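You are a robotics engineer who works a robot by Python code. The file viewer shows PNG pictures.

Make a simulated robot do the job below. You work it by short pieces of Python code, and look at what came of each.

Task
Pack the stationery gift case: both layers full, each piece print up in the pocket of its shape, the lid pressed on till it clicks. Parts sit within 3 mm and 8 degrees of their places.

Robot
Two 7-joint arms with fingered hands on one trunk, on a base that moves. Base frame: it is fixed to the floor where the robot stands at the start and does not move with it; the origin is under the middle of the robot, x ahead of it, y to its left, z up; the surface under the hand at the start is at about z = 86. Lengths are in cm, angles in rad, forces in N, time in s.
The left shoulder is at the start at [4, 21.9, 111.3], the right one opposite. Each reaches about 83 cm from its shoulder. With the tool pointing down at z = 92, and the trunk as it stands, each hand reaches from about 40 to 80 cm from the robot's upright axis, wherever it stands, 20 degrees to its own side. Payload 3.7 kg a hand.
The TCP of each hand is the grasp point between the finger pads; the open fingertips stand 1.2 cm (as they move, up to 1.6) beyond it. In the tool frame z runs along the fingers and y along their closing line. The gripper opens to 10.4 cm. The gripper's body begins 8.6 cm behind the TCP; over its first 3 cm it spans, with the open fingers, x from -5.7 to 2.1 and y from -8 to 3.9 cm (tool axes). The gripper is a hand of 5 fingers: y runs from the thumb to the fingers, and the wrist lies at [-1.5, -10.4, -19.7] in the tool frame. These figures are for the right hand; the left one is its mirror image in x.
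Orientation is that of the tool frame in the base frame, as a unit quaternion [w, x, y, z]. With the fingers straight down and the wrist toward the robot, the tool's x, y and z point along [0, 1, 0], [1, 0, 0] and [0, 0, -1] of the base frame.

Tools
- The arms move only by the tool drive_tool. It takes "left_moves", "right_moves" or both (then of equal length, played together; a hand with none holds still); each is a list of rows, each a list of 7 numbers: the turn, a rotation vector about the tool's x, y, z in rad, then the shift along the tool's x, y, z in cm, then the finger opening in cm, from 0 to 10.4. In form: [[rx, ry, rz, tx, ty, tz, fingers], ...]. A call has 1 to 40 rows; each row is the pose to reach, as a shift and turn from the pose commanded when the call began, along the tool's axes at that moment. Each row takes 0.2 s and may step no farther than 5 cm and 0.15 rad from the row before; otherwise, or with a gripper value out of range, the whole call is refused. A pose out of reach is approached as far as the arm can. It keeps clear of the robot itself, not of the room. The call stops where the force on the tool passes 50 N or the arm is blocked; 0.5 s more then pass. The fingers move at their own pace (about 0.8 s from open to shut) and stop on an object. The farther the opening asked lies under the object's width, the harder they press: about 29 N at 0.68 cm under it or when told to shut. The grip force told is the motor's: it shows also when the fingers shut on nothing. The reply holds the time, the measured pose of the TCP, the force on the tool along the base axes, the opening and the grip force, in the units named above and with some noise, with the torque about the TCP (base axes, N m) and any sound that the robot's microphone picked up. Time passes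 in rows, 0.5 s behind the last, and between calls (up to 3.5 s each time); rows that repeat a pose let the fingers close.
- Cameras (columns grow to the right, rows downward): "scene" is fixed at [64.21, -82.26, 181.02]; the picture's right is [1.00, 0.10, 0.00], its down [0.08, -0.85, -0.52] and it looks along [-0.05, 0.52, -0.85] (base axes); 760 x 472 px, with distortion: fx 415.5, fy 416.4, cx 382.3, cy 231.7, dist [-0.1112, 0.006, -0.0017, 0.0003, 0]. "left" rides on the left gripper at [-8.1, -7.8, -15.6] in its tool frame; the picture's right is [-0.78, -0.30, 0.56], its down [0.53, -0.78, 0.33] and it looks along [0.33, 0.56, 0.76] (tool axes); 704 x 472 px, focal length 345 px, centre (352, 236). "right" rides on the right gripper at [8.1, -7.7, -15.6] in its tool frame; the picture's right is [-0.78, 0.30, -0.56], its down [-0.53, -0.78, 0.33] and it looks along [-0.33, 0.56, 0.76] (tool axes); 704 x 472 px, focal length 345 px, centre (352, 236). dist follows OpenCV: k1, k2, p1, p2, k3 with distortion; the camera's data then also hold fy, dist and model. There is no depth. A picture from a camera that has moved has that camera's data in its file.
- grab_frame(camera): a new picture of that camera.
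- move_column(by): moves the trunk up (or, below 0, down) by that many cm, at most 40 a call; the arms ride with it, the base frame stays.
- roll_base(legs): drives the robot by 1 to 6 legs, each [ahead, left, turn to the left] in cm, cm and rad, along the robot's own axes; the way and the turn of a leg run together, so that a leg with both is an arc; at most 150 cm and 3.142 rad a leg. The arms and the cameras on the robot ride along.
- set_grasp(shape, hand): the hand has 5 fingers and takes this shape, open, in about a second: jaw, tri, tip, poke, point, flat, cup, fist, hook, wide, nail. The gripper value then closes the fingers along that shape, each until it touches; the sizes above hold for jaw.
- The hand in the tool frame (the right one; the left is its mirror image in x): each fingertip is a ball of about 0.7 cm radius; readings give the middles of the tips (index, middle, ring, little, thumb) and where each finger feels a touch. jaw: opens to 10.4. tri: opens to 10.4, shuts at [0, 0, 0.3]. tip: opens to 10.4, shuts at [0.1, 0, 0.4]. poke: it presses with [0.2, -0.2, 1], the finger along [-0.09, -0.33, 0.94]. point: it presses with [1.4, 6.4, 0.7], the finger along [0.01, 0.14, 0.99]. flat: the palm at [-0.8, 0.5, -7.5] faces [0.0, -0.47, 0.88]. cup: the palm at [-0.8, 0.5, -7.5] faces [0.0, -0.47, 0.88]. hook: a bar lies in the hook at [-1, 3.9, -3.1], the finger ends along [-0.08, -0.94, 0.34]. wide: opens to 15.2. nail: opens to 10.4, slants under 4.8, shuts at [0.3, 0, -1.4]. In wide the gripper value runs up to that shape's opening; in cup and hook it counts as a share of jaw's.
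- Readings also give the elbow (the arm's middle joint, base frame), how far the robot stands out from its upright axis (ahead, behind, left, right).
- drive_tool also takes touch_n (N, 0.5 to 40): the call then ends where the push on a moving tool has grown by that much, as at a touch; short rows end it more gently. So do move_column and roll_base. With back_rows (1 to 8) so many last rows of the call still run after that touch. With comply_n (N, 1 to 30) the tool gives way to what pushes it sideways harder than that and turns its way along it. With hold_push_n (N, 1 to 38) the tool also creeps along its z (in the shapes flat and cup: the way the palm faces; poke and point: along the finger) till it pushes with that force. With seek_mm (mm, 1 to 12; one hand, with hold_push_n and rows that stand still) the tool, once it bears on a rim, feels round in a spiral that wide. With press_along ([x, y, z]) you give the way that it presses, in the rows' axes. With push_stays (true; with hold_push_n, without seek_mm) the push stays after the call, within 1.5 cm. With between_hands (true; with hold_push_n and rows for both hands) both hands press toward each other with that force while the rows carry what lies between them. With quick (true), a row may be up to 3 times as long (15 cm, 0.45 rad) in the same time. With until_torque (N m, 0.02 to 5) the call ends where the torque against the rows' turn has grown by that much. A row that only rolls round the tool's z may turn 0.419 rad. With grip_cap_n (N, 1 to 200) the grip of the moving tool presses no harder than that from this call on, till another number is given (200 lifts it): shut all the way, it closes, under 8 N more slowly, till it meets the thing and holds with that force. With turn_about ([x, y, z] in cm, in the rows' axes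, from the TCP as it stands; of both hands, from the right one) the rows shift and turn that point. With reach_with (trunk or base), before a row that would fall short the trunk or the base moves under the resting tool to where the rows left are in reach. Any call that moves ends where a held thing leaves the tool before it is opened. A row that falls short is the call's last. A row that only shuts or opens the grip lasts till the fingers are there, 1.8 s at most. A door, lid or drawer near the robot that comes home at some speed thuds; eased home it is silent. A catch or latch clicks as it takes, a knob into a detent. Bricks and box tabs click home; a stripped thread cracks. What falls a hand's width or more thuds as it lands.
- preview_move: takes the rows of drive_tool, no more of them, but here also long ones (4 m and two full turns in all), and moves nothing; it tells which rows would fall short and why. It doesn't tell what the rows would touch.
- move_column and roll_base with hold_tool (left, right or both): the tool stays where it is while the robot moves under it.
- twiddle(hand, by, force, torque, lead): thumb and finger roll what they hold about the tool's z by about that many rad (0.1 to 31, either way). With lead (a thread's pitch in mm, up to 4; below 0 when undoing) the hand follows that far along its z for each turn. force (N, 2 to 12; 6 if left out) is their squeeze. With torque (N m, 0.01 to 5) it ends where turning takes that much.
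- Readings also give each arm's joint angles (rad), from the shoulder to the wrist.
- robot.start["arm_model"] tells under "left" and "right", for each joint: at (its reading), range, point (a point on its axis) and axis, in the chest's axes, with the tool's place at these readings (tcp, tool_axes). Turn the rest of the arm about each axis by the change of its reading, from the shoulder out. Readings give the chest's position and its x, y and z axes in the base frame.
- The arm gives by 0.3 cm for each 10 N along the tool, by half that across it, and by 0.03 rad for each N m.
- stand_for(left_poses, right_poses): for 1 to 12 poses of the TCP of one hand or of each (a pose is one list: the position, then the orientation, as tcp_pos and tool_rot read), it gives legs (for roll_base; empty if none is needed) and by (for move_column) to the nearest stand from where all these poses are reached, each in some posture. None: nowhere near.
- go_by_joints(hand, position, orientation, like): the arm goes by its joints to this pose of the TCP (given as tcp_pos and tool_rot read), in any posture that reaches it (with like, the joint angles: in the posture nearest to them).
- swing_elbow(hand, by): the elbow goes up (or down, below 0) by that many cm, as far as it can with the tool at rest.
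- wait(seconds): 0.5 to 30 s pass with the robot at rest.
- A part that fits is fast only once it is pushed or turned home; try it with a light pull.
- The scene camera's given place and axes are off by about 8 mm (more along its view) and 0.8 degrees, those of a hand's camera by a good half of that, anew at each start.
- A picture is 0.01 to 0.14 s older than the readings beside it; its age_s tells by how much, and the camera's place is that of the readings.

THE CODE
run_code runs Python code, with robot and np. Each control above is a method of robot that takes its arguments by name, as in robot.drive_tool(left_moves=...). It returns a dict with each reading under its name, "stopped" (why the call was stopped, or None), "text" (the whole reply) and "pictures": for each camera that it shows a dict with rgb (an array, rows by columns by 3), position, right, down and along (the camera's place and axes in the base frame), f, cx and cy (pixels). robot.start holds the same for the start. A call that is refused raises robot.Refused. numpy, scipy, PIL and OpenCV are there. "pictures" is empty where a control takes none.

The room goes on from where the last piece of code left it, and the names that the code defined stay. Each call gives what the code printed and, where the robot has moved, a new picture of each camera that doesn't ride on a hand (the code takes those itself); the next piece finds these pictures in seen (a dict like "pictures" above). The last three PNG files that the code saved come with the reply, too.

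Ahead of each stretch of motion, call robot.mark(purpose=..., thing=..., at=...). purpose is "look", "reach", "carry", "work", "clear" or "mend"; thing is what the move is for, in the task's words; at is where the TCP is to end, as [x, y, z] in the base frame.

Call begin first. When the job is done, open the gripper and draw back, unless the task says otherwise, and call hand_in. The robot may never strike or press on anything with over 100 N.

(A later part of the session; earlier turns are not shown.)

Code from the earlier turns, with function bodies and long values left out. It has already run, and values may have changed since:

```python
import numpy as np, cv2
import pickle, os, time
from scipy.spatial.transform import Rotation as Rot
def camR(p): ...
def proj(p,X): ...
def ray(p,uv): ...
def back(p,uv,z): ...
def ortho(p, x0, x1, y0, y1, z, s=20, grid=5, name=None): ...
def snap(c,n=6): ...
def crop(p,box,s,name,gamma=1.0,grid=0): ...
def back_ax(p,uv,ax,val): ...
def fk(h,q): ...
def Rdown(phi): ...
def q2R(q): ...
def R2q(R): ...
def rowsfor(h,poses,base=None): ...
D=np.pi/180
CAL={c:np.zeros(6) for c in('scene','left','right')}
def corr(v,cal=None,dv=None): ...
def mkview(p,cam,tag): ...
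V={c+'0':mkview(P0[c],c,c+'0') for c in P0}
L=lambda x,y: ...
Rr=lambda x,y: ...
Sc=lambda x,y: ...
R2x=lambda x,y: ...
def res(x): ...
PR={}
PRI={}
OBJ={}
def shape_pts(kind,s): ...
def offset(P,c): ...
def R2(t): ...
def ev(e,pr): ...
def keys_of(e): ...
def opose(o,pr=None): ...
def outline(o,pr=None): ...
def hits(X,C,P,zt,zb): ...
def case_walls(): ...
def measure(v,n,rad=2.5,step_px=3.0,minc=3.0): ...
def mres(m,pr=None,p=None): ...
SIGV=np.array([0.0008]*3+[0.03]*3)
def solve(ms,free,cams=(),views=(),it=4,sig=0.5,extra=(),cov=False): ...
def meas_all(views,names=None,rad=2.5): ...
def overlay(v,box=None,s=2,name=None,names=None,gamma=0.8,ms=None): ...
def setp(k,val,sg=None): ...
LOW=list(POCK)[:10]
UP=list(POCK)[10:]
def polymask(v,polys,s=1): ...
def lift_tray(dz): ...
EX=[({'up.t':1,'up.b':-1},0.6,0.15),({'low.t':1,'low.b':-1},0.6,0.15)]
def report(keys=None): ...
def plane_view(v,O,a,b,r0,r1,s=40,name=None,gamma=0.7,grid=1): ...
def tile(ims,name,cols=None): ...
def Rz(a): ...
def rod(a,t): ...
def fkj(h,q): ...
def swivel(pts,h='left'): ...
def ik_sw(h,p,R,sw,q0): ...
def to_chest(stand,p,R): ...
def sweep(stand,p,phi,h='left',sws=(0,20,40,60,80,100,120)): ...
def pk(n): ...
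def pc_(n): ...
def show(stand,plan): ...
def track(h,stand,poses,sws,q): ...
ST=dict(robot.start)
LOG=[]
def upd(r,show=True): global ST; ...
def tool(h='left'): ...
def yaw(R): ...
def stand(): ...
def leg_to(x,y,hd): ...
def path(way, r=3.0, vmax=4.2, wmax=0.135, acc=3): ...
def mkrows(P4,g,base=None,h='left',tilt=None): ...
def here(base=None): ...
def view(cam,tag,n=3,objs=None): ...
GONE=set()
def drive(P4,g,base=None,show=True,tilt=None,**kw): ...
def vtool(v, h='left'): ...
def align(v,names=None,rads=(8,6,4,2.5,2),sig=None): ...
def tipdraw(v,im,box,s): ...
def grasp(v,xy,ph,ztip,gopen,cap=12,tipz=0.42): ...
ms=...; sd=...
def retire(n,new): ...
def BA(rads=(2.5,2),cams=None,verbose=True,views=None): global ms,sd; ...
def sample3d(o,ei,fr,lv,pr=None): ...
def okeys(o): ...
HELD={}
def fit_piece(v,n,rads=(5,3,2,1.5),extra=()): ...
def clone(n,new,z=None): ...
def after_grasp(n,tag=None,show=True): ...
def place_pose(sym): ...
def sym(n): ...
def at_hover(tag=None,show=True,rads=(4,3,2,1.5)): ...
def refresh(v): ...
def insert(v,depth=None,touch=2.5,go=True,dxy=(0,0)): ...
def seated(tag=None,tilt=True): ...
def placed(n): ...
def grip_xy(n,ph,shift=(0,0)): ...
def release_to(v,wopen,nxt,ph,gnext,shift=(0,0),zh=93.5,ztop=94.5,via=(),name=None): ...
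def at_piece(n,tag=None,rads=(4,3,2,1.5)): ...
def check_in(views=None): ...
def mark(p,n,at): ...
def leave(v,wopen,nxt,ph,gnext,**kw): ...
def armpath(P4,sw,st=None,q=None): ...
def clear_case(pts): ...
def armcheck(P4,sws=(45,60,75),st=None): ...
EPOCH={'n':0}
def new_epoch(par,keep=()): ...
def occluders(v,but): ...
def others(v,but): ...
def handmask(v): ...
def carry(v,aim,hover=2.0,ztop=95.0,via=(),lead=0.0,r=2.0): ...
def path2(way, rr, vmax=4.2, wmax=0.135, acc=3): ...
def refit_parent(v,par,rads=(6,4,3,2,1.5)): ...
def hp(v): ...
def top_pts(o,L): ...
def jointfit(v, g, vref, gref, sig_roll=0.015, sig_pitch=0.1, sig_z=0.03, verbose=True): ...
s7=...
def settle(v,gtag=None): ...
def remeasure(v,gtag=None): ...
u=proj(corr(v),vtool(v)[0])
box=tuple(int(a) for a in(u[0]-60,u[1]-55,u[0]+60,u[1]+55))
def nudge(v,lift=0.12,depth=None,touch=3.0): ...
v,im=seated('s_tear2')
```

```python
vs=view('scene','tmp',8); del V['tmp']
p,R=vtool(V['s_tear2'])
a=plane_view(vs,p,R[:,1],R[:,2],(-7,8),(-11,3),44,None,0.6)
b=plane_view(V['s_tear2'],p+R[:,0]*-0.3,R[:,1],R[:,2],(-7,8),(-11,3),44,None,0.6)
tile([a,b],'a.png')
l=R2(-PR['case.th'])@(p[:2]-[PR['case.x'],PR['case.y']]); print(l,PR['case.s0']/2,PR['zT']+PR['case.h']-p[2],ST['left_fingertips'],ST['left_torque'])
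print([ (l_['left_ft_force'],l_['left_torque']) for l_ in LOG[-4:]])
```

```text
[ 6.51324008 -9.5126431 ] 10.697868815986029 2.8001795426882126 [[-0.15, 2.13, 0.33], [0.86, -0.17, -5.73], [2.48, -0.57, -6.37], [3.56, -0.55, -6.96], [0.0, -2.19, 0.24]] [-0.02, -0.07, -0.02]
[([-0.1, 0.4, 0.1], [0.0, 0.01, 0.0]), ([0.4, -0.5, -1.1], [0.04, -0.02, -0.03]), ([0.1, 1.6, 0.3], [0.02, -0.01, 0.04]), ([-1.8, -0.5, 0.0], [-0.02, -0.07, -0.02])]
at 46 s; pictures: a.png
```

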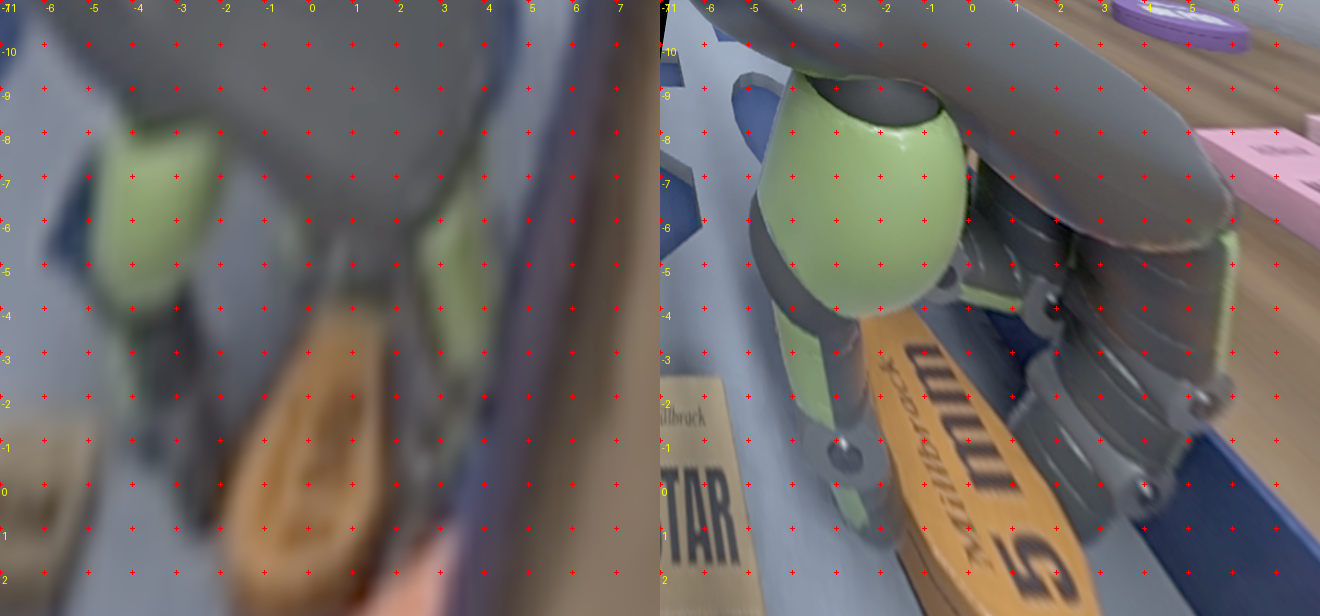

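```python
def Rx(a): return Rot.from_rotvec([a,0,0]).as_matrix()
v=V['s_tear2']; HELD['rel'],HELD['dth']=HELD['rel_h'],HELD['dth_h']
base=vtool(v); p,R=base; HELD['aim']=yaw(R); xy,ph,dz=place_pose(2*np.pi); cp=pk('tear'); zr=outline(OBJ['p_tear'])[1]
poses=[]
for a,dep in((-0.04,-0.22),(-0.085,-0.18),(-0.085,-0.02),(-0.085,0.1),(-0.085,0.2)):
    Rn=Rdown(ph)@Rx(a); poses.append((np.r_[cp,zr-dep]-Rn@HELD['rel'],Rn,0))
print([q[0].round(2) for q in poses])
upd(robot.drive_tool(left_moves=[[float(x) for x in r] for r in rowsfor('left',poses,base)],touch_n=3.5))
v=view('left','s_tear3'); handmask(v); v['skip']=['p_tear']; align(v,others(v,['p_tear']),rads=(3,2,1.5)); p,R=vtool(v); X=p+R@HELD['rel']; print(X[:2]-cp,zr-X[2])
u=proj(corr(v),p); overlay(v,(u[0]-110,u[1]-100,u[0]+110,u[1]+100),4,'a.png',['p_tear']); del V['s_tear3']; vlast=v
```

```text
[array([52.41, -6.01, 88.84]), array([52.36, -6.01, 88.8 ]), array([52.36, -6.01, 88.64]), array([52.36, -6.01, 88.52]), array([52.36, -6.01, 88.42])]
t=47.8 stop=None tcp=[52.36 -6.14 88.58] yaw=-7.6 F=[0.7, 0.1, 2.0] w=2.98 gf=5.0 elbow=[22.47, 18.56, 116.26] {'left_touch': [[-0.14, 1.84, 0.42], None, None, None, [-0.32, -1.88, 0.58]], "left joints allow a turn about the tool's z of": [0.349, -2.094]}
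[-0.02937477 -0.0087136 ] 0.04775778712424028
at 48 s; pictures: scene, a.png
```

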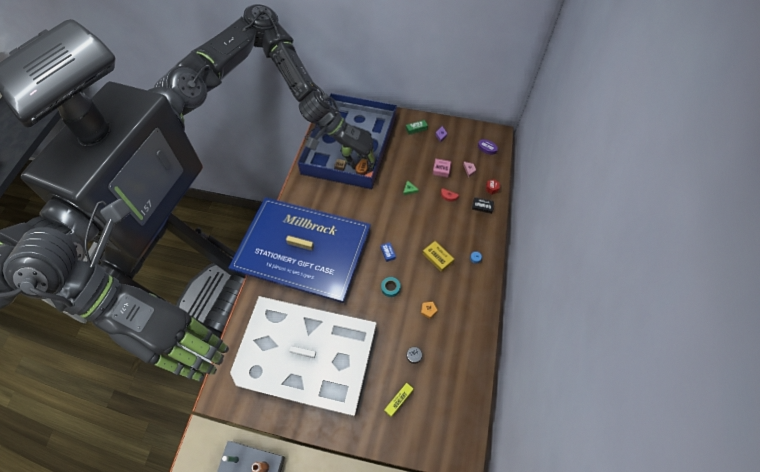

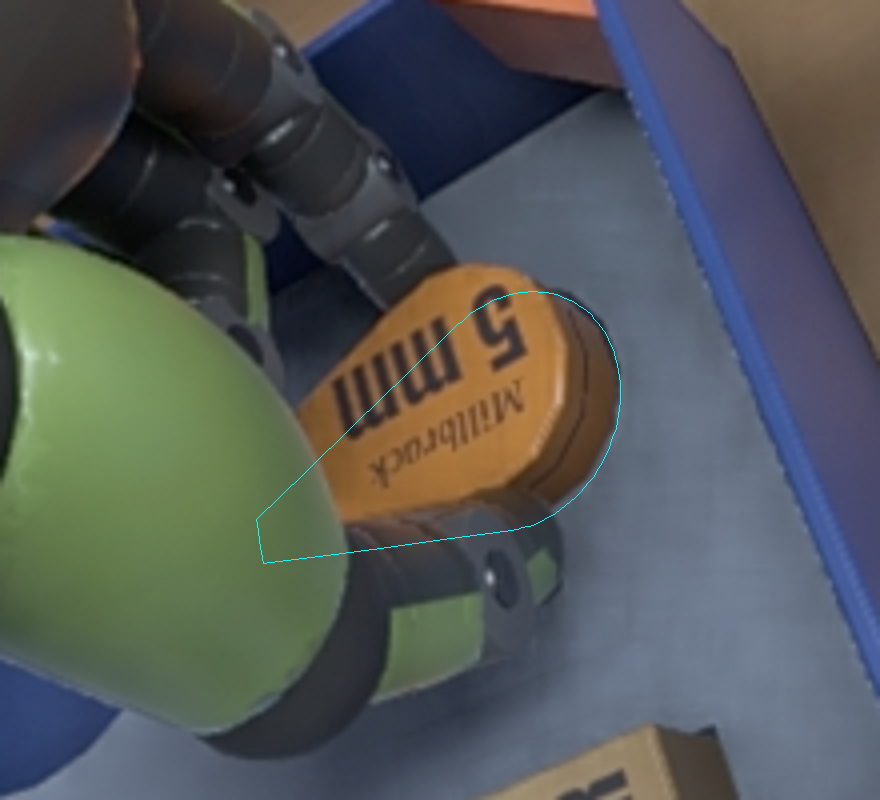

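```python
mark('clear','tear',vtool(vlast)[0])
upd(robot.drive_tool(left_moves=[[0,0,0,0,0,0,3.7]]))
placed('tear')
v=view('left','r_tear'); handmask(v); align(v,others(v,['in_tear']),rads=(3,2,1.5)); v['mask']=v['mask_o']; check_in([v])
u=proj(corr(v),vtool(v)[0]); overlay(v,(u[0]-110,u[1]-100,u[0]+110,u[1]+100),3,'a.png',['in_tear']); print(v['dv']); del V['r_tear']; vlast=v
```

```text
t=48.9 stop=None tcp=[52.35 -6.13 88.55] yaw=-7.6 F=[0.0, -0.7, 1.2] w=3.69 gf=0.1 elbow=[22.47, 18.56, 116.26] {'left_mean force': [1.04, -0.28, 2.17], 'left_touch': [None, None, None, None, [-0.44, -2.69, 1.13]], "left joints allow a turn about the tool's z of": [0.349, -2.094]}
star in pocket: dx 0.13 dy 0.10 dth 1.6 dz -0.11 +-0.06 (1 views)
tear in pocket: dx 0.18 dy 0.05 dth 0.9 dz 0.02 +-0.12 (1 views)
[-0.00045176  0.000308   -0.00179553  0.11281235  0.05478767 -0.06175852]
at 49 s; pictures: scene, a.png
```

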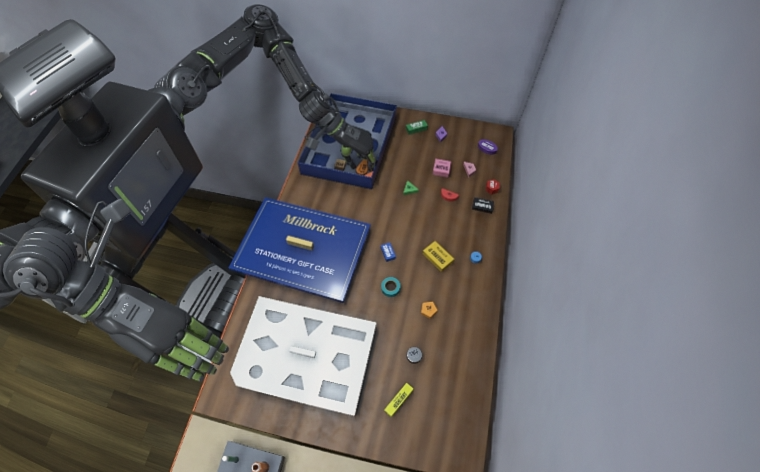

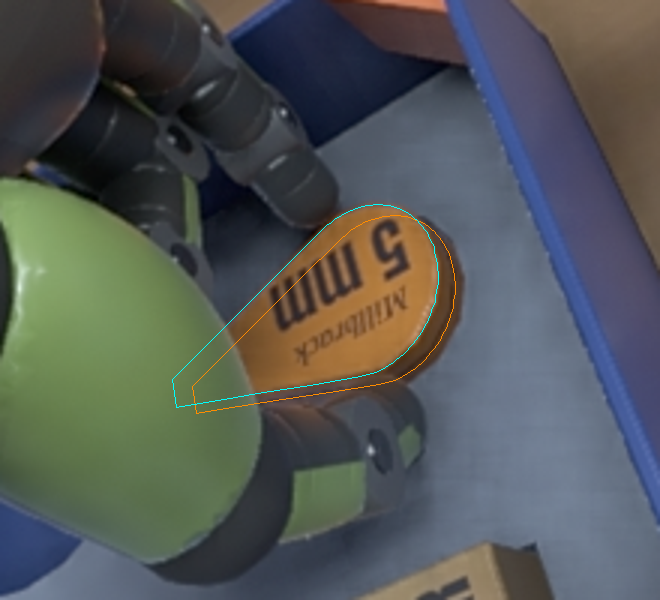

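```python
def mkrows(P4,g,base=None,h='left',tilt=None):
    p0,R0=base or tool(h); g=np.broadcast_to(g,len(P4)); tl=np.broadcast_to(0 if tilt is None else tilt,len(P4))
    return [[float(x) for x in list(Rot.from_matrix(R0.T@Rdown(q[3])@Rx(t)).as_rotvec())+list(R0.T@(q[:3]-p0))+[gi]] for q,gi,t in zip(P4,g,tl)]
def lean(R): return Rot.from_matrix(Rdown(yaw(R)).T@R).as_rotvec()[0]
def onward(v,wopen,nxt,ph,gnext,shift=(0,0),zh=93.0,ztop=95.0,via=(),release=True,lean_to=0.0,check=True):
    base=vtool(v); h=here(base); xy=grip_xy(nxt,ph,shift) if isinstance(nxt,str) else np.array(nxt,float)
    h[3]+=np.round((HELD.get('aim',h[3])-h[3])/(2*np.pi))*2*np.pi
    way=[h,[h[0],h[1],ztop+0.5,h[3]]]+[list(q) for q in via]+[[*xy,zh,ph*D]]
    P4=path2(way,[2.0]*(len(way)-2))
    if release: P4=np.vstack([h,P4])
    up=(P4[:,2]>min(ztop-2.5,h[2]+3.5)).cumsum()>0; g=np.where(up,gnext,wopen)
    t0=lean(base[1]); k=up.argmax(); tl=np.r_[np.full(k,t0),np.linspace(t0,lean_to,len(P4)-k+1)[1:]]
    return P4,g,base,tl
P4,g,base,tl=onward(vlast,3.7,'staples',-64,5.6,release=False); armcheck(P4,(60,100)); print(np.c_[P4,g,tl].round(2))
mark('reach','staples',[*P4[-1,:2],87.5]); drive(P4,g,base,tilt=tl)
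v,m=at_piece('staples'); overlay(v,(200,100,704,472),2,'a.png',ms=m)
```

```text
sw 60 clear 13.2 wall 15.2 ikerr 0.00 margin 0.35 (j4) j2max 1.07
  sw 100 clear 17.3 wall 11.4 ikerr 0.07 margin 0.00 (j3) j2max 1.49
[[ 5.233e+01 -6.010e+00  8.924e+01 -1.300e-01  3.700e+00 -8.000e-02]
 [ 5.233e+01 -6.010e+00  9.065e+01 -1.300e-01  3.700e+00 -8.000e-02]
 [ 5.233e+01 -6.010e+00  9.277e+01 -1.300e-01  5.600e+00 -7.000e-02]
 [ 5.265e+01 -6.870e+00  9.507e+01 -1.700e-01  5.600e+00 -7.000e-02]
 [ 5.390e+01 -1.022e+01  9.510e+01 -2.900e-01  5.600e+00 -6.000e-02]
 [ 5.516e+01 -1.359e+01  9.477e+01 -4.200e-01  5.600e+00 -5.000e-02]
 [ 5.642e+01 -1.695e+01  9.445e+01 -5.500e-01  5.600e+00 -4.000e-02]
 [ 5.768e+01 -2.032e+01  9.413e+01 -6.700e-01  5.600e+00 -4.000e-02]
 [ 5.894e+01 -2.369e+01  9.381e+01 -8.000e-01  5.600e+00 -3.000e-02]
 [ 6.020e+01 -2.705e+01  9.348e+01 -9.300e-01  5.600e+00 -2.000e-02]
 [ 6.114e+01 -2.958e+01  9.324e+01 -1.020e+00  5.600e+00 -1.000e-02]
 [ 6.177e+01 -3.126e+01  9.308e+01 -1.090e+00  5.600e+00 -1.000e-02]
 [ 6.208e+01 -3.210e+01  9.300e+01 -1.120e+00  5.600e+00  0.000e+00]]
t=52.6 stop=None tcp=[ 62.09 -32.13  92.78] yaw=-64.3 F=[0.3, -0.1, 0.4] w=5.56 gf=0.0 elbow=[39.57, -0.46, 107.69] {"left joints allow a turn about the tool's z of": [1.222, -2.967]}
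over staples : tool [ 62.04 -32.19  92.7 ] dv [ 0.07  0.01 -0.02] piece [ 62.17 -32.02] -65.6 change [0.08 0.08] -2.2 rms 0.79 n=92 swivel 65
at 53 s; pictures: scene, a.png
```

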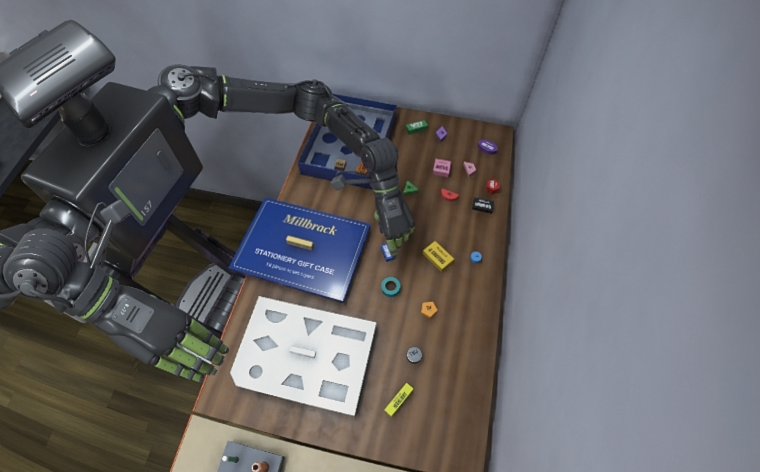

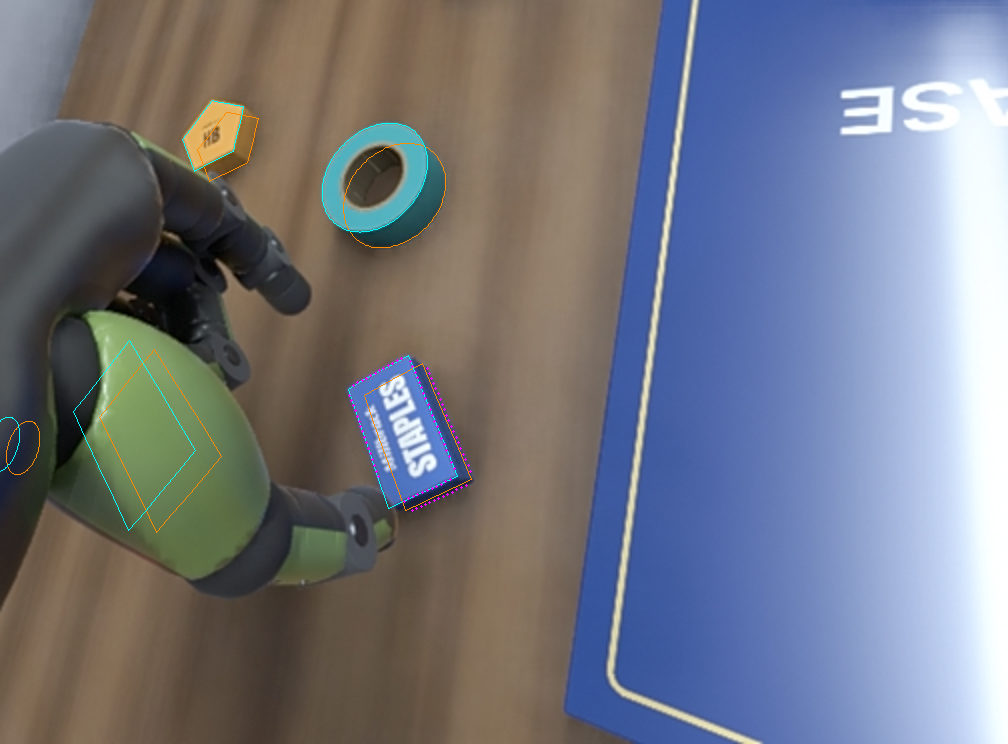

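```python
np.set_printoptions(suppress=True,linewidth=160)
for t in('s_tear','s_tear2'): V.pop(t,None)
PR['staples.h']=1.4; PRI['staples.h']=(1.4,0.3); PRI['staples.s0']=(4.3,0.3)
for t in('scene0','scene1','right0'): V[t].setdefault('skip',[]).append('staples')
fit_piece(V['h_staples'],'staples')
t=time.time(); BA((2.5,2,1.5)); print(time.time()-t)
def rep(n): print(n,' '.join('%s=%.2f'%(k.split('.')[1],PR[k]/(D if k.endswith('th') else 1)) for k in PR if k.startswith(n+'.')))
for n in LOW+['low']: rep(n)
v=V['h_staples']; m,s,r=fit_piece(v,'staples',rads=(1.5,)); print(np.sqrt(np.mean(r**2)))
for w in V.values():
    if w['cam']=='left': print(w['tag'],w['dv'].round(3))
```

```text
zT 86.29 cal [ 0.0008 -0.0112 -0.0106 -0.1206  0.1598 -0.2367] sd [0.0005 0.0005 0.0005 0.0337 0.0315 0.0395] med 0.117
14.260124683380127
crayons s0=6.98 s1=4.38 x=75.01 y=-32.09 th=-44.07 h=1.62
pins s0=1.74 x=70.05 y=-58.01 h=1.60
clips s0=6.36 s1=2.27 x=67.63 y=12.81 th=25.57 h=1.87
staples s0=4.33 s1=2.58 x=62.14 y=-32.01 th=-65.66 h=1.40
tape s0=2.32 x=63.48 y=-41.67 h=1.71
ink s0=3.07 s1=1.97 x=89.71 y=6.80 th=-29.47 h=1.43
paint s0=2.00 x=90.21 y=-8.60 th=83.61 h=2.06
notes s0=4.60 x=75.69 y=-3.03 th=-7.53 h=1.82
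star s0=2.77 x=73.30 y=5.48 th=-44.71 h=2.07
tear s0=1.68 s1=4.79 s2=0.61 x=69.53 y=-22.89 th=92.58 h=1.41
low t=1.12 b=0.34 c=0.09
0.2622907823576896
left0 [-0.001  0.001 -0.     0.028  0.029  0.028]
left1 [ 0.001 -0.    -0.    -0.025 -0.024 -0.017]
h_star [ 0.001 -0.     0.    -0.033  0.003 -0.028]
g_star [ 0.001  0.    -0.001 -0.003 -0.032 -0.006]
touch [-0.    -0.001 -0.001  0.003 -0.002  0.036]
h_star2 [ 0.     0.     0.001 -0.02  -0.018 -0.016]
g_star2 [-0.     0.    -0.001 -0.009  0.014  0.001]
c_star [ 0.    -0.     0.001  0.009 -0.032 -0.007]
s_star [-0.     0.001  0.001  0.083  0.044  0.031]
h_tear [ 0.    -0.    -0.001 -0.003 -0.026  0.016]
h_tear2 [-0.    -0.     0.001  0.014  0.036  0.01 ]
g_tear [ 0.001 -0.    -0.001 -0.039 -0.005 -0.031]
c_tear [-0.001 -0.001  0.    -0.04   0.006 -0.029]
h_staples [-0.     0.001  0.     0.035  0.009  0.008]
at 53 s; pictures: none, as the robot has not moved
```

```python
grasp(V['h_staples'],pc_('staples'),PR['staples.th'],0.92,5.6,cap=5,tipz=0.36)
im=after_grasp('staples')
assert ST['left_grip_width']>3.8
P4,base=carry(V['g_staples'],-10,hover=1.3,lead=1.5); armcheck(P4,(60,100))
mark('carry','staples',[*P4[-1,:2],88.4]); drive(P4,0,base)
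def hover_all(par='case',gtag=None,tag=None,epoch=True):
    n=HELD['n']; tag=tag or 'c_'+n; v=view('left',tag); handmask(v); g=tag+'_o'
    def seat():
        p,R=vtool(v); X=p+R@HELD['rel']; PR[g+'.x'],PR[g+'.y'],PR[g+'.z']=X
        for a in 'xyz': PRI[g+'.'+a]=(PR[g+'.'+a],0.5 if a!='z' else 0.05)
        if g+'.th' in PR: PR[g+'.th']=yaw(R)+HELD['dth']; PRI[g+'.th']=(PR[g+'.th'],0.2)
        PR[g+'.rx']=PR[g+'.ry']=0.; return p,R
    o=clone(n,g,z=90); o['tilt']=(setp(g+'.rx',0,0.05),setp(g+'.ry',0,0.05)); o['pivot']=0; v['objs'].append(g); p,R=seat()
    if epoch: new_epoch(par,keep=(tag,))
    refit_parent(v,par,rads=(5,3,2,1.5)); p,R=seat(); fit_piece(v,g,rads=(4,2.5)); settle(v,gtag)
    m=meas_all([v],None,1.5)
    for mm in m:
        if mm['n']=='p_'+n: rr=mres(mm); print('   pocket edge n=%d mean %.2f rms %.2f'%(len(rr),rr.mean(),np.sqrt(np.mean(rr**2))))
    c,th=opose(o); cp,tp=opose(OBJ['p_'+n]); sy=sym(n); print('   tool',p.round(2),'off pocket',(c-cp).round(2),'%.1f deg'%(((th-tp+sy/2)%sy-sy/2)/D*(g+'.th' in PR)),'depth %.2f'%(outline(OBJ['p_'+n])[1]-PR[g+'.z']))
    u=proj(corr(v),p); return v,overlay(v,(u[0]-150,u[1]-150,u[0]+200,u[1]+170),2.5,None,ms=m)
v,im2=hover_all(); tile([im,im2],'a.png')
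```

```text
t=55.0 stop=None tcp=[ 62.16 -32.02  87.6 ] yaw=-65.7 F=[0.0, 0.2, -0.9] w=3.92 gf=4.7 elbow=[38.76, -0.84, 105.67] {'left_mean force': [0.19, -0.13, 0.04], 'left_touch': [[0.06, 2.06, 0.39], None, None, None, [0.04, -2.22, 0.26]], "left joints allow a turn about the tool's z of": [1.047, -2.967]}
aim [ 62.14 -32.01  87.57  -1.15] tips [0.02, 2.59, 0.4] [0.0, -2.83, 0.29]
grasp: tool [ 62.15 -31.94  87.65] moved [0.02 0.08] turned 0.3 rel [ 0.02 -0.01  1.36] dth 0.4 rms 0.35 n=79
  sw 60 clear 12.7 wall 13.9 ikerr 0.00 margin 0.44 (j4) j2max 1.08
  sw 100 clear 18.1 wall 10.5 ikerr 0.00 margin 0.03 (j3) j2max 1.88
t=59.4 stop=None tcp=[48.25  7.78 90.  ] yaw=-10.7 F=[0.4, 0.5, -0.6] w=3.85 gf=5.6 elbow=[14.92, 19.53, 125.81] {'left_touch': [[-0.06, 2.02, 0.5], None, None, None, [0.05, -2.35, 0.25]], "left joints allow a turn about the tool's z of": [0.0, -2.618]}
case moved [ 0.092879   -0.02582413  0.31945091] dv [-0.002 -0.001  0.    -0.03   0.023  0.024]
   joint: slip [-0.02 -0.05 -0.01] yaw -0.6 tilt [ 0.1 -0.5] edge rms 0.41 sd deg [0.1 0.1 0.1]
   pocket edge n=30 mean -0.11 rms 0.22
   tool [48.28  7.84 89.99] off pocket [-0.11 -0.06] -1.2 deg depth -1.23
at 59 s; pictures: scene, a.png
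```

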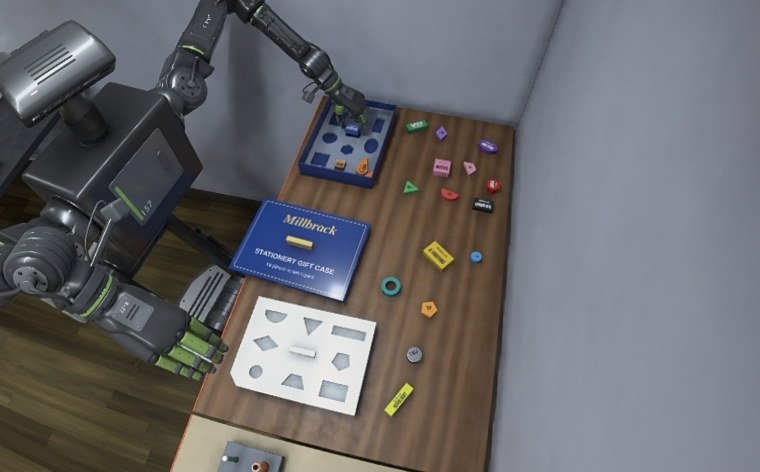

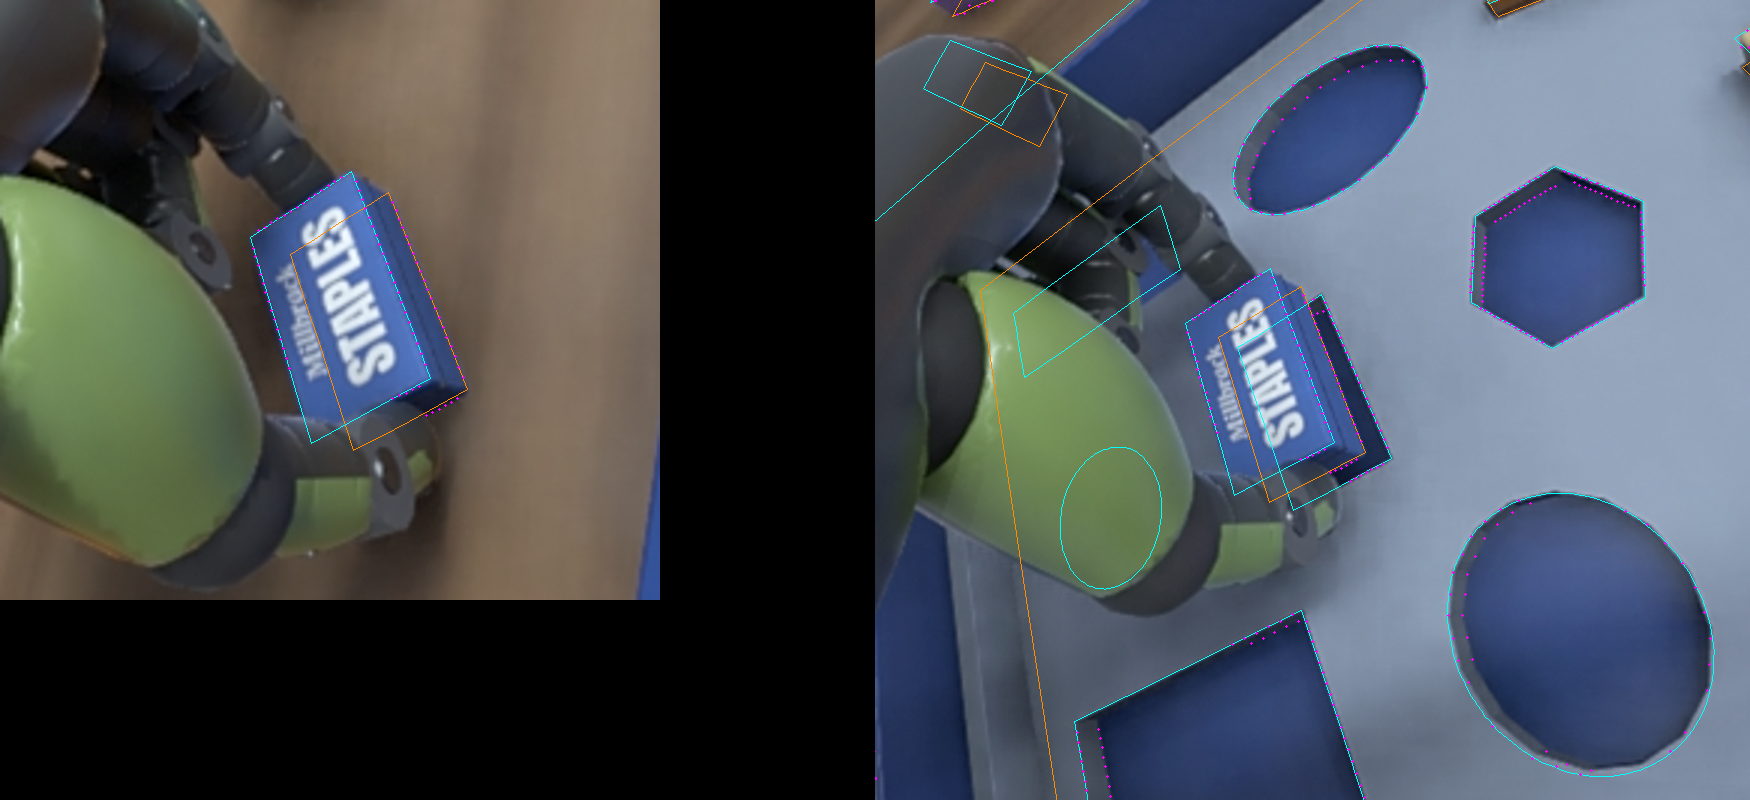

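```python
print(ST['left_joint angles'],swivel(fkj('left',ST['left_joint angles'])[2])/D)
def insert(v,depth=None,touch=3.0,go=True,dxy=(0,0),reach=1.08):
    n=HELD['n']; HELD.setdefault('rel0',HELD['rel']); HELD['rel'],HELD['dth']=HELD['rel_h'],HELD['dth_h']
    base=vtool(v); h=here(base); HELD['aim']=h[3]; xy,ph,dz=place_pose(sym(n)); xy=xy+dxy; _,zr,zf=outline(OBJ['p_'+n])
    depth=depth or min(zr-zf-0.05,dz-reach); z1=zr-depth+dz; za=min(h[2],zr+0.45+dz)
    k=max(2,int(np.ceil((h[2]-za)/0.5))); zs=np.linspace(h[2],za,k+1)[1:]; f=np.minimum(1,np.arange(1,k+1)/max(1,k-1))
    A=[[h[0]+(xy[0]-h[0])*a,h[1]+(xy[1]-h[1])*a,z,h[3]+(ph-h[3])*a] for a,z in zip(f,zs)]
    k=int(np.ceil((za-z1)/0.25)); A+=[[*xy,z,ph] for z in np.linspace(za,z1,k+1)[1:]]
    A=np.array(A); print('insert: corr',(xy-h[:2]).round(2),'%.1f deg'%((ph-h[3])/D),'depth %.2f'%depth,'aim',A[-1,:3].round(2))
    if go: drive(A,0,base,touch_n=touch)
    return A
def seated(tag=None,gtag=None,par='case'):
    n=HELD['n']; tag=tag or 's_'+n; v=view('left',tag); del V[tag]; handmask(v); g=tag+'_o'; o=clone(n,g,z=90); v['objs'].append(g)
    o['tilt']=(setp(g+'.rx',0,0.05),setp(g+'.ry',0,0.05)); o['pivot']=0; o['usebottom']=False
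    def seat():
        p,R=vtool(v); X=p+R@HELD['rel']; PR[g+'.x'],PR[g+'.y'],PR[g+'.z']=X
        for a in 'xyz': PRI[g+'.'+a]=(PR[g+'.'+a],0.5 if a!='z' else 0.05)
        if g+'.th' in PR: PR[g+'.th']=yaw(R)+HELD['dth']; PRI[g+'.th']=(PR[g+'.th'],0.2)
        return p,R,X
    seat(); mine=[k for k in v['objs'] if OBJ[k].get('par',('',))[0]==par+'.x' and k!='p_'+n]; align(v,mine,rads=(3,2,1.5),sig=SIGV*2); p,R,X=seat()
    settle(v,gtag); c,th=opose(o); cp,tp=opose(OBJ['p_'+n]); sy=sym(n)
    print('seated: tool',p.round(2),'dv',v['dv'][3:].round(2),'depth %.2f'%(outline(OBJ['p_'+n])[1]-X[2]),'off pocket',(c-cp).round(2),'%.1f deg'%(((th-tp+sy/2)%sy-sy/2)/D*(g+'.th' in PR)))
    u=proj(corr(v),p); return v,overlay(v,(u[0]-100,u[1]-90,u[0]+100,u[1]+90),3,None,['p_'+n],gamma=0.65)
insert(V['c_staples']); vlast,im=seated(); im.save('a.png')
```

```text
[0.66, 1.913, -1.199, 2.021, 1.241, -0.389, 0.531] 119.99599381596661
insert: corr [0.11 0.06] 1.2 deg depth 0.27 aim [48.39  7.9  88.49]
t=60.7 stop=None tcp=[48.34  7.84 88.49] yaw=-9.4 F=[-0.2, -0.1, -0.3] w=3.85 gf=5.1 elbow=[15.4, 19.4, 124.97] {'left_touch': [[0.03, 2.09, 0.43], None, None, None, [0.0, -2.37, 0.28]], "left joints allow a turn about the tool's z of": [0.0, -2.443]}
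   joint: slip [-0.01  0.02  0.  ] yaw -0.4 tilt [-0.1 -0.9] edge rms 0.30 sd deg [0.1 0.1 0.1]
seated: tool [48.39  7.85 88.41] dv [ 0.02 -0.12 -0.03] depth 0.34 off pocket [ 0.02 -0.06] -0.2 deg
at 61 s; pictures: scene, a.png
```

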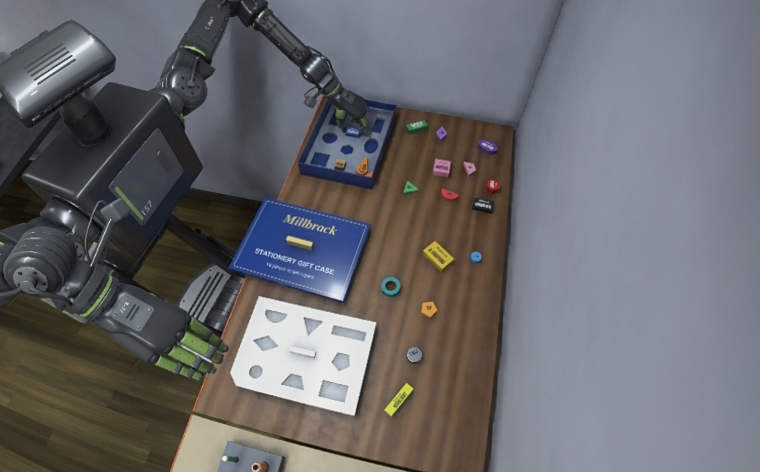

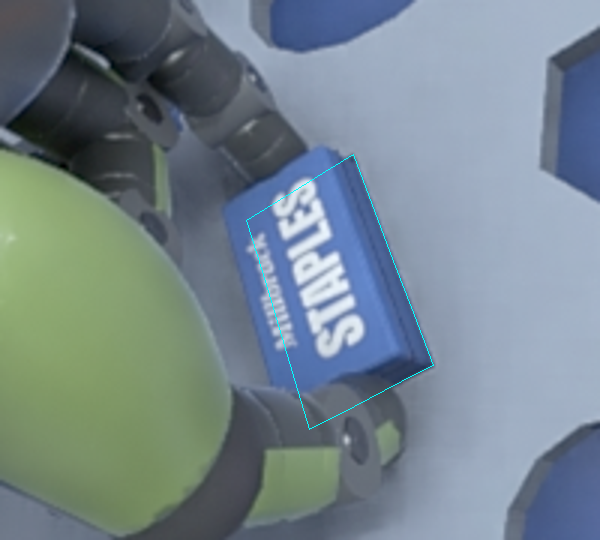

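```python
def preview(P4,base=None,tilt=None):
    P4=np.array(P4,float); 
    if len(P4)>40: P4=P4[np.round(np.linspace(0,len(P4)-1,40)).astype(int)]; tilt=None
    t=robot.preview_move(left_moves=mkrows(P4,5,base,tilt=tilt))['text']; t=t.split('\nleft fingertips')[0]; print('preview:',t); return t.startswith('every row')
def trip(n,a,b,z=87.7):
    c=pc_(n); q=pk(n); return [[*c,z,a*D],[*c,94,a*D],[*(c+q)/2,95,(a+b)/2*D],[*q,95,b*D],[*q,88.6,b*D]]
P4,g,base,tl=onward(vlast,4.8,'tape',-50,5.9)
ok=preview(np.vstack([P4,trip('tape',-50,-68)]),base)
if ok:
    mark('reach','tape',[*P4[-1,:2],87.7]); drive(P4,g,base,tilt=tl); placed('staples'); print(ST['left_joint angles'])
    v,m=at_piece('tape'); overlay(v,(200,100,704,472),1.6,'a.png',ms=m)
```

```text
preview: every row is in reach
t=66.4 stop=None tcp=[ 63.58 -41.53  92.88] yaw=-50.0 F=[-0.6, 0.3, 0.0] w=5.90 gf=0.1 elbow=[41.41, -8.92, 107.03] {"left joints allow a turn about the tool's z of": [1.047, -1.92]}
[1.166, 0.38, -1.04, 1.29, 1.004, -1.157, 0.157]
over tape : tool [ 63.54 -41.52  92.89] dv [-0.03  0.01  0.03] piece [ 63.48 -41.66] 0.0 change [0.   0.01] 0.0 rms 0.13 n=47 swivel 61
at 66 s; pictures: scene, a.png
```

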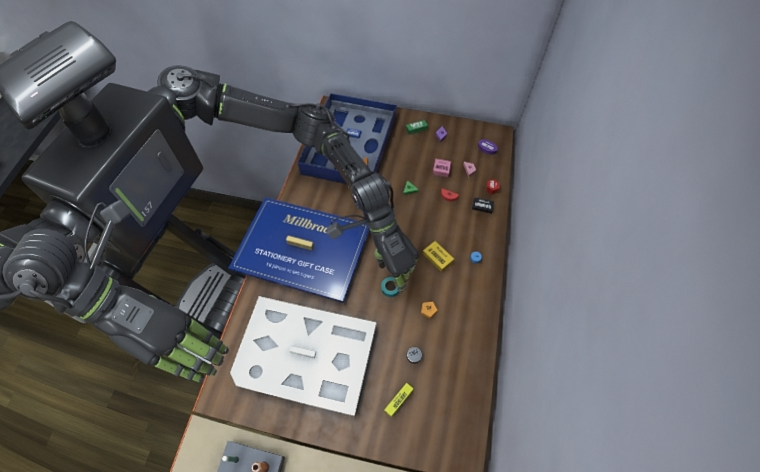

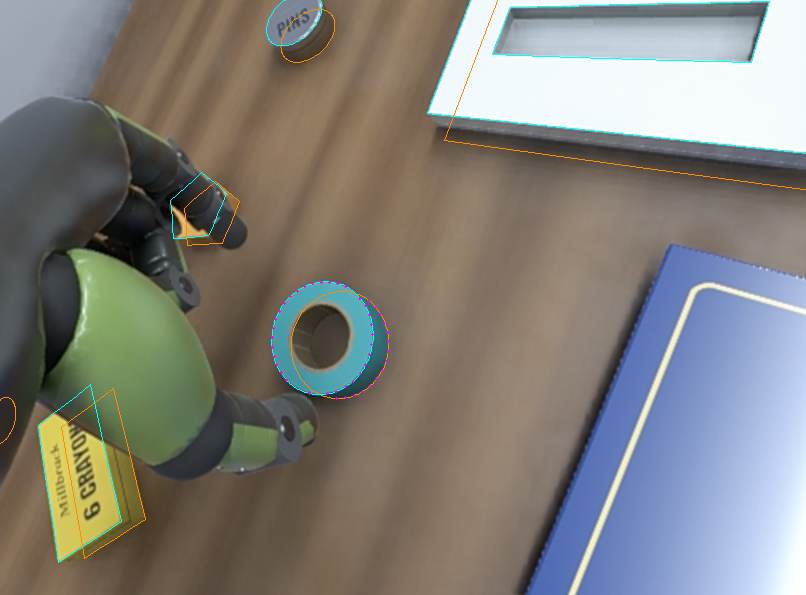

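```python
grasp(V['h_tape'],pc_('tape'),-50*D,1.12,5.9,cap=5,tipz=0.36)
HELD.clear(); im=after_grasp('tape')
assert ST['left_grip_width']>4.0
P4,base=carry(V['g_tape'],-68,hover=1.3,lead=1.0)
mark('carry','tape',[*P4[-1,:2],88.4]); drive(P4,0,base); print(ST['left_joint angles'])
v,im2=hover_all(); tile([im,im2],'a.png')
```

```text
t=69.0 stop=None tcp=[ 63.51 -41.73  87.81] yaw=-50.0 F=[-0.7, 0.0, -0.3] w=4.06 gf=5.1 elbow=[40.4, -9.31, 105.18] {'left_mean force': [0.18, -0.03, 0.12], 'left_touch': [[0.03, 2.2, 0.45], None, None, None, [-0.12, -2.42, 0.29]], "left joints allow a turn about the tool's z of": [0.873, -1.92]}
aim [ 63.48 -41.66  87.77  -0.87] tips [-0.05, 2.69, 0.4] [0.0, -2.92, 0.36]
grasp: tool [ 63.45 -41.7   87.73] moved [-0.09  0.07] turned 0.0 rel [ 0.02 -0.11  1.44] dth 50.1 rms 0.25 n=33
t=74.0 stop=None tcp=[41.05  5.49 90.21] yaw=-67.7 F=[-0.2, -0.3, 0.5] w=4.07 gf=4.8 elbow=[13.55, 19.85, 125.19] {'left_touch': [[-0.07, 2.16, 0.43], None, None, None, [0.03, -2.43, 0.3]], "left joints allow a turn about the tool's z of": [2.618, -1.396]}
[0.82, 1.918, -1.351, 1.89, 2.428, -0.773, -1.438]
case moved [-0.04930718  0.01116745  0.16505005] dv [-0.001  0.001 -0.    -0.003  0.006 -0.014]
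   joint: slip [ 0.   -0.06  0.  ] yaw 0.0 tilt [ 0.3 -1.6] edge rms 0.25 sd deg [0.3 0.3]
   tool [41.05  5.47 90.15] off pocket [-0.16 -0.12] 0.0 deg depth -1.30
at 74 s; pictures: scene, a.png
```

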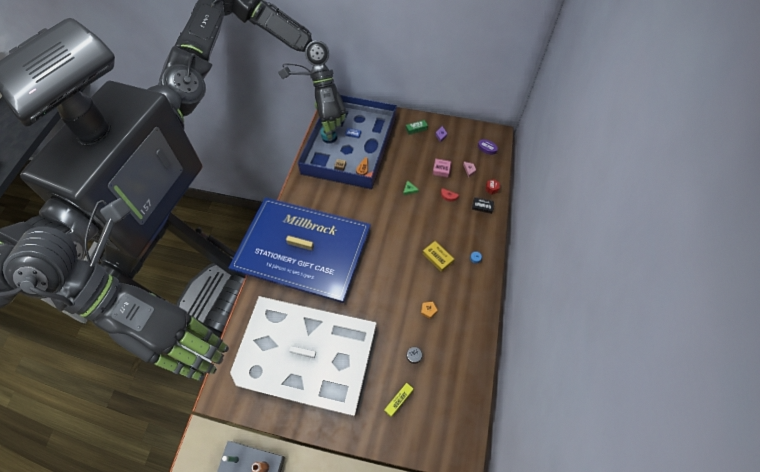

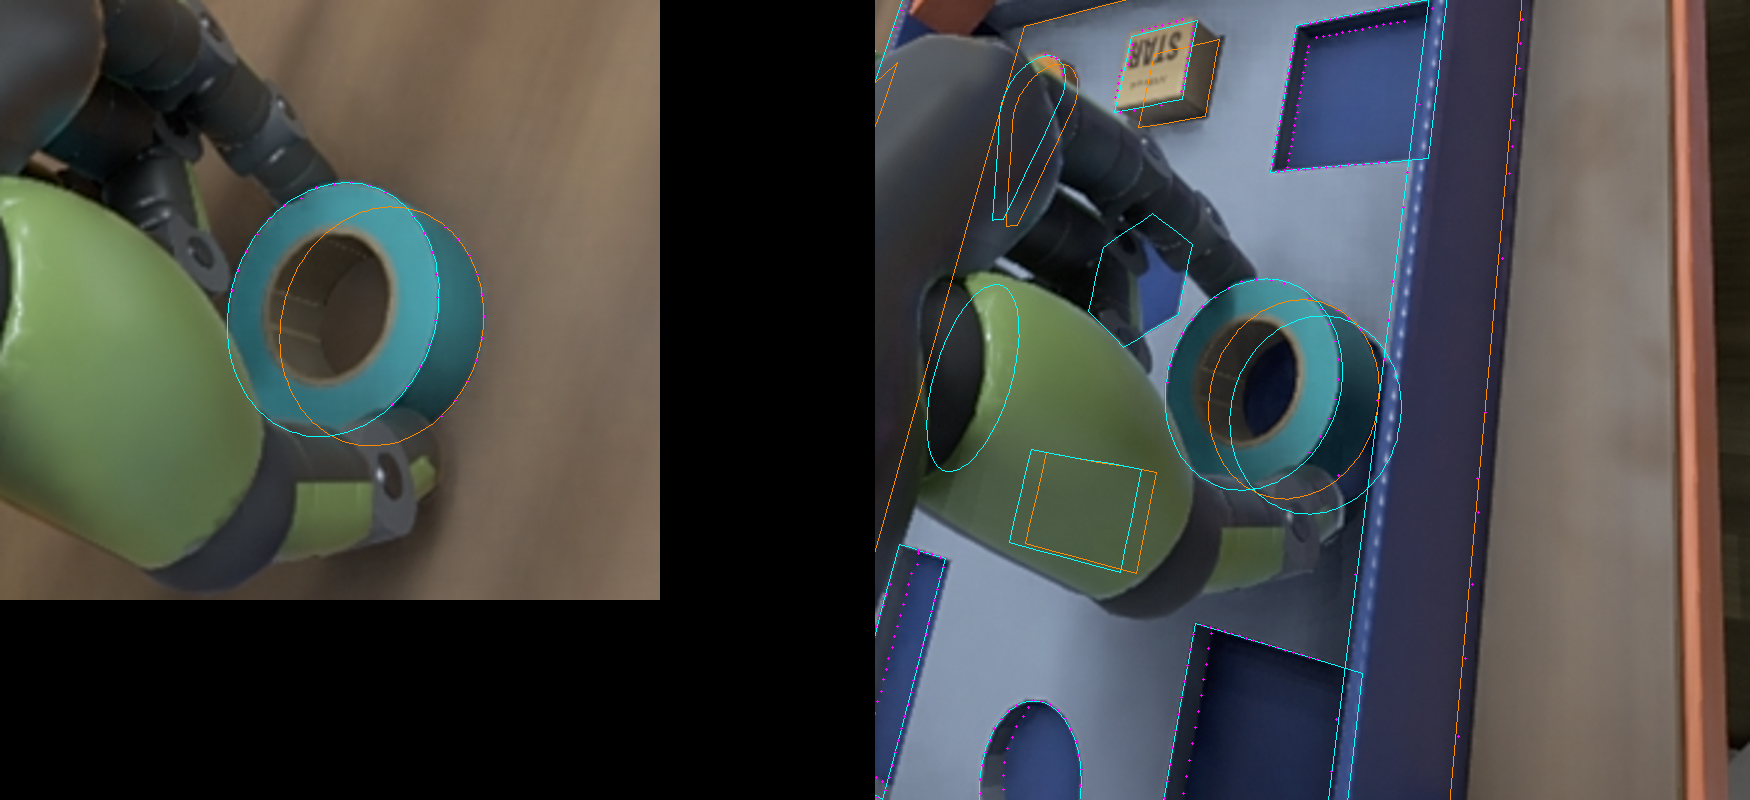

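```python
def fix_case_outline():
    for n,o in OBJ.items():
        if n.split('@')[0]=='case' and 'par' not in o:
            o['par']=(o['x'],o['y'],o['th']); o['x']='caseo.x'; o['y']='caseo.y'; o['th']=0
setp('caseo.x',-0.12,0.1); setp('caseo.y',0.1,0.2); PR['case.s0']=21.7; PR['case.s1']=29.8; PRI['case.s0']=(21.7,0.1); PRI['case.s1']=(29.7,0.2); fix_case_outline()
def new_epoch(par,keep=()):
    EPOCH['n']+=1; k='@%d'%EPOCH['n']; old=tuple(setp(f'{par}{k}.{a}',PR[f'{par}.{a}'],2) for a in('x','y','th')); ren={}
    for n,o in list(OBJ.items()):
        if o.get('par',('',))[0]==par+'.x': q=dict(o); q['par']=old
        else: continue
        OBJ[n+k]=q; GONE.add(n+k); ren[n]=n+k
    for t,v in V.items():
        if t not in keep:
            v['objs']=[ren.get(n,n) for n in v['objs']]
            if 'skip' in v: v['skip']=[ren.get(n,n) for n in v['skip']]
# the tray's outline likewise rides on its frame
OBJ['tray'].update(par=('tray.x','tray.y','tray.th'),x=0,y=0,th=0)
_refit=refit_parent
def refit_parent(v,par,rads=(6,4,3,2,1.5)):
    g=v['tag']+'_o'; mine=[n for n in v['objs'] if OBJ[n].get('par',('',))[0]==par+'.x' and n!='case']; b=[PR[f'{par}.{a}'] for a in('x','y','th')]
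    v['dv']=np.zeros(6)
    for rad in rads:
        m=meas_all([v],mine,rad)+meas_all([v],[n for n in others(v,[g]) if n not in mine],2.5); solve(m,[f'{par}.{a}' for a in('x','y','th')],views=[v],sig=rad/4)
    print(par,'moved',((np.array([PR[f'{par}.{a}'] for a in('x','y','th')])-b)/[1,1,D]).round(2),'dv',v['dv'].round(3))
def BA(rads=(2,1.5),cams=None,verbose=True,views=None):
    global ms,sd
    VS=views or list(V.values()); HV=[v for v in VS if v['cam']!='scene']
    for rad in rads:
        ms=meas_all(VS,rad=rad); used=list(dict.fromkeys(k for m in ms for k in okeys(OBJ[m['n']])))
        used=[k for k in used if not(k.endswith(('.rx','.ry')))]
        ms=[m for m in ms if not(m['n'].startswith('c_'))]
        sd=solve(ms,used,cams=cams or CAL.keys(),views=HV,it=3,sig=rad/4,extra=EX,cov=True)
    if verbose: print('zT %.2f'%PR['zT'],'cal',CAL['left'].round(4),'sd',sd['left'].round(4),'med',np.median(np.abs(np.concatenate([mres(m) for m in ms]))).round(3))
def regrasp_rel(gtag=None):
    n=HELD['n']; gtag=gtag or 'g_'+n; v=V[gtag]; p,R=vtool(v); c,th=opose(OBJ[gtag+'_o']); HELD.update(rel=R.T@(np.r_[c,PR['zT']]-p),dth=th-yaw(R))
def rehover(v,par='case',gtag=None):
    n=HELD['n']; g=v['tag']+'_o'; regrasp_rel(gtag); p,R=vtool(v); PR[g+'.x'],PR[g+'.y'],PR[g+'.z']=p+R@HELD['rel']; settle(v,gtag)
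    c,th=opose(OBJ[g]); cp,tp=opose(OBJ['p_'+n]); sy=sym(n); print('   off pocket',(c-cp).round(2),'%.1f deg'%(((th-tp+sy/2)%sy-sy/2)/D*(g+'.th' in PR)))
BA(); print({k:round(float(PR[k]),2) for k in PR if k.startswith(('low','case.','caseo','p_')) and k.split('.')[0][2:] not in UP})
v=V['c_tape']; rehover(v); check_in()
insert(v); vlast,im=seated(); im.save('a.png')
```

```text
zT 86.31 cal [ 0.0003 -0.0106 -0.0112 -0.1357  0.1246 -0.2382] sd [0.0004 0.0004 0.0004 0.0335 0.0276 0.0405] med 0.124
{'case.x': 47.76, 'case.y': 4.43, 'case.th': -0.17, 'case.h': 5.32, 'low.t': 1.15, 'low.b': 0.37, 'low.c': 0.09, 'case.s0': 21.67, 'case.s1': 29.56, 'p_crayons.x': -6.66, 'p_crayons.y': 9.09, 'p_pins.x': -0.09, 'p_pins.y': 10.23, 'p_clips.x': 6.64, 'p_clips.y': 9.1, 'p_staples.x': -0.09, 'p_staples.y': 3.52, 'p_tape.x': -6.71, 'p_tape.y': 0.18, 'p_ink.x': 6.5, 'p_ink.y': 0.18, 'p_paint.x': -0.08, 'p_paint.y': -3.17, 'p_notes.x': -6.65, 'p_notes.y': -8.75, 'p_star.x': -0.08, 'p_star.y': -9.87, 'p_tear.x': 6.51, 'p_tear.y': -9.92, 'caseo.x': -0.13, 'caseo.y': 0.06}
   joint: slip [ 0.   -0.05  0.  ] yaw 0.0 tilt [ 0.2 -1.4] edge rms 0.26 sd deg [0.3 0.2]
   off pocket [-0.17 -0.12] 0.0 deg
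star in pocket: dx 0.06 dy -0.01 dth 1.8 dz 0.01 +-0.11 (1 views)
tear in pocket: dx 0.06 dy -0.02 dth 0.0 dz 0.09 +-0.17 (1 views)
insert: corr [0.17 0.12] 0.0 deg depth 0.36 aim [41.24  5.58 88.53]
t=75.6 stop=None tcp=[41.37  5.43 88.54] yaw=-67.7 F=[0.4, 0.5, -0.3] w=4.07 gf=4.5 elbow=[14.28, 19.9, 124.21] {'left_touch': [[-0.01, 2.25, 0.46], None, None, None, [-0.02, -2.41, 0.27]], "left joints allow a turn about the tool's z of": [2.443, -1.396]}
   joint: slip [-0.02 -0.    0.  ] yaw -0.0 tilt [ 0.1 -1.9] edge rms 0.17 sd deg [0.3 0.3]
seated: tool [41.3   5.57 88.51] dv [-0.14  0.1  -0.01] depth 0.38 off pocket [ 0.05 -0.02] 0.0 deg
at 76 s; pictures: scene, a.png
```

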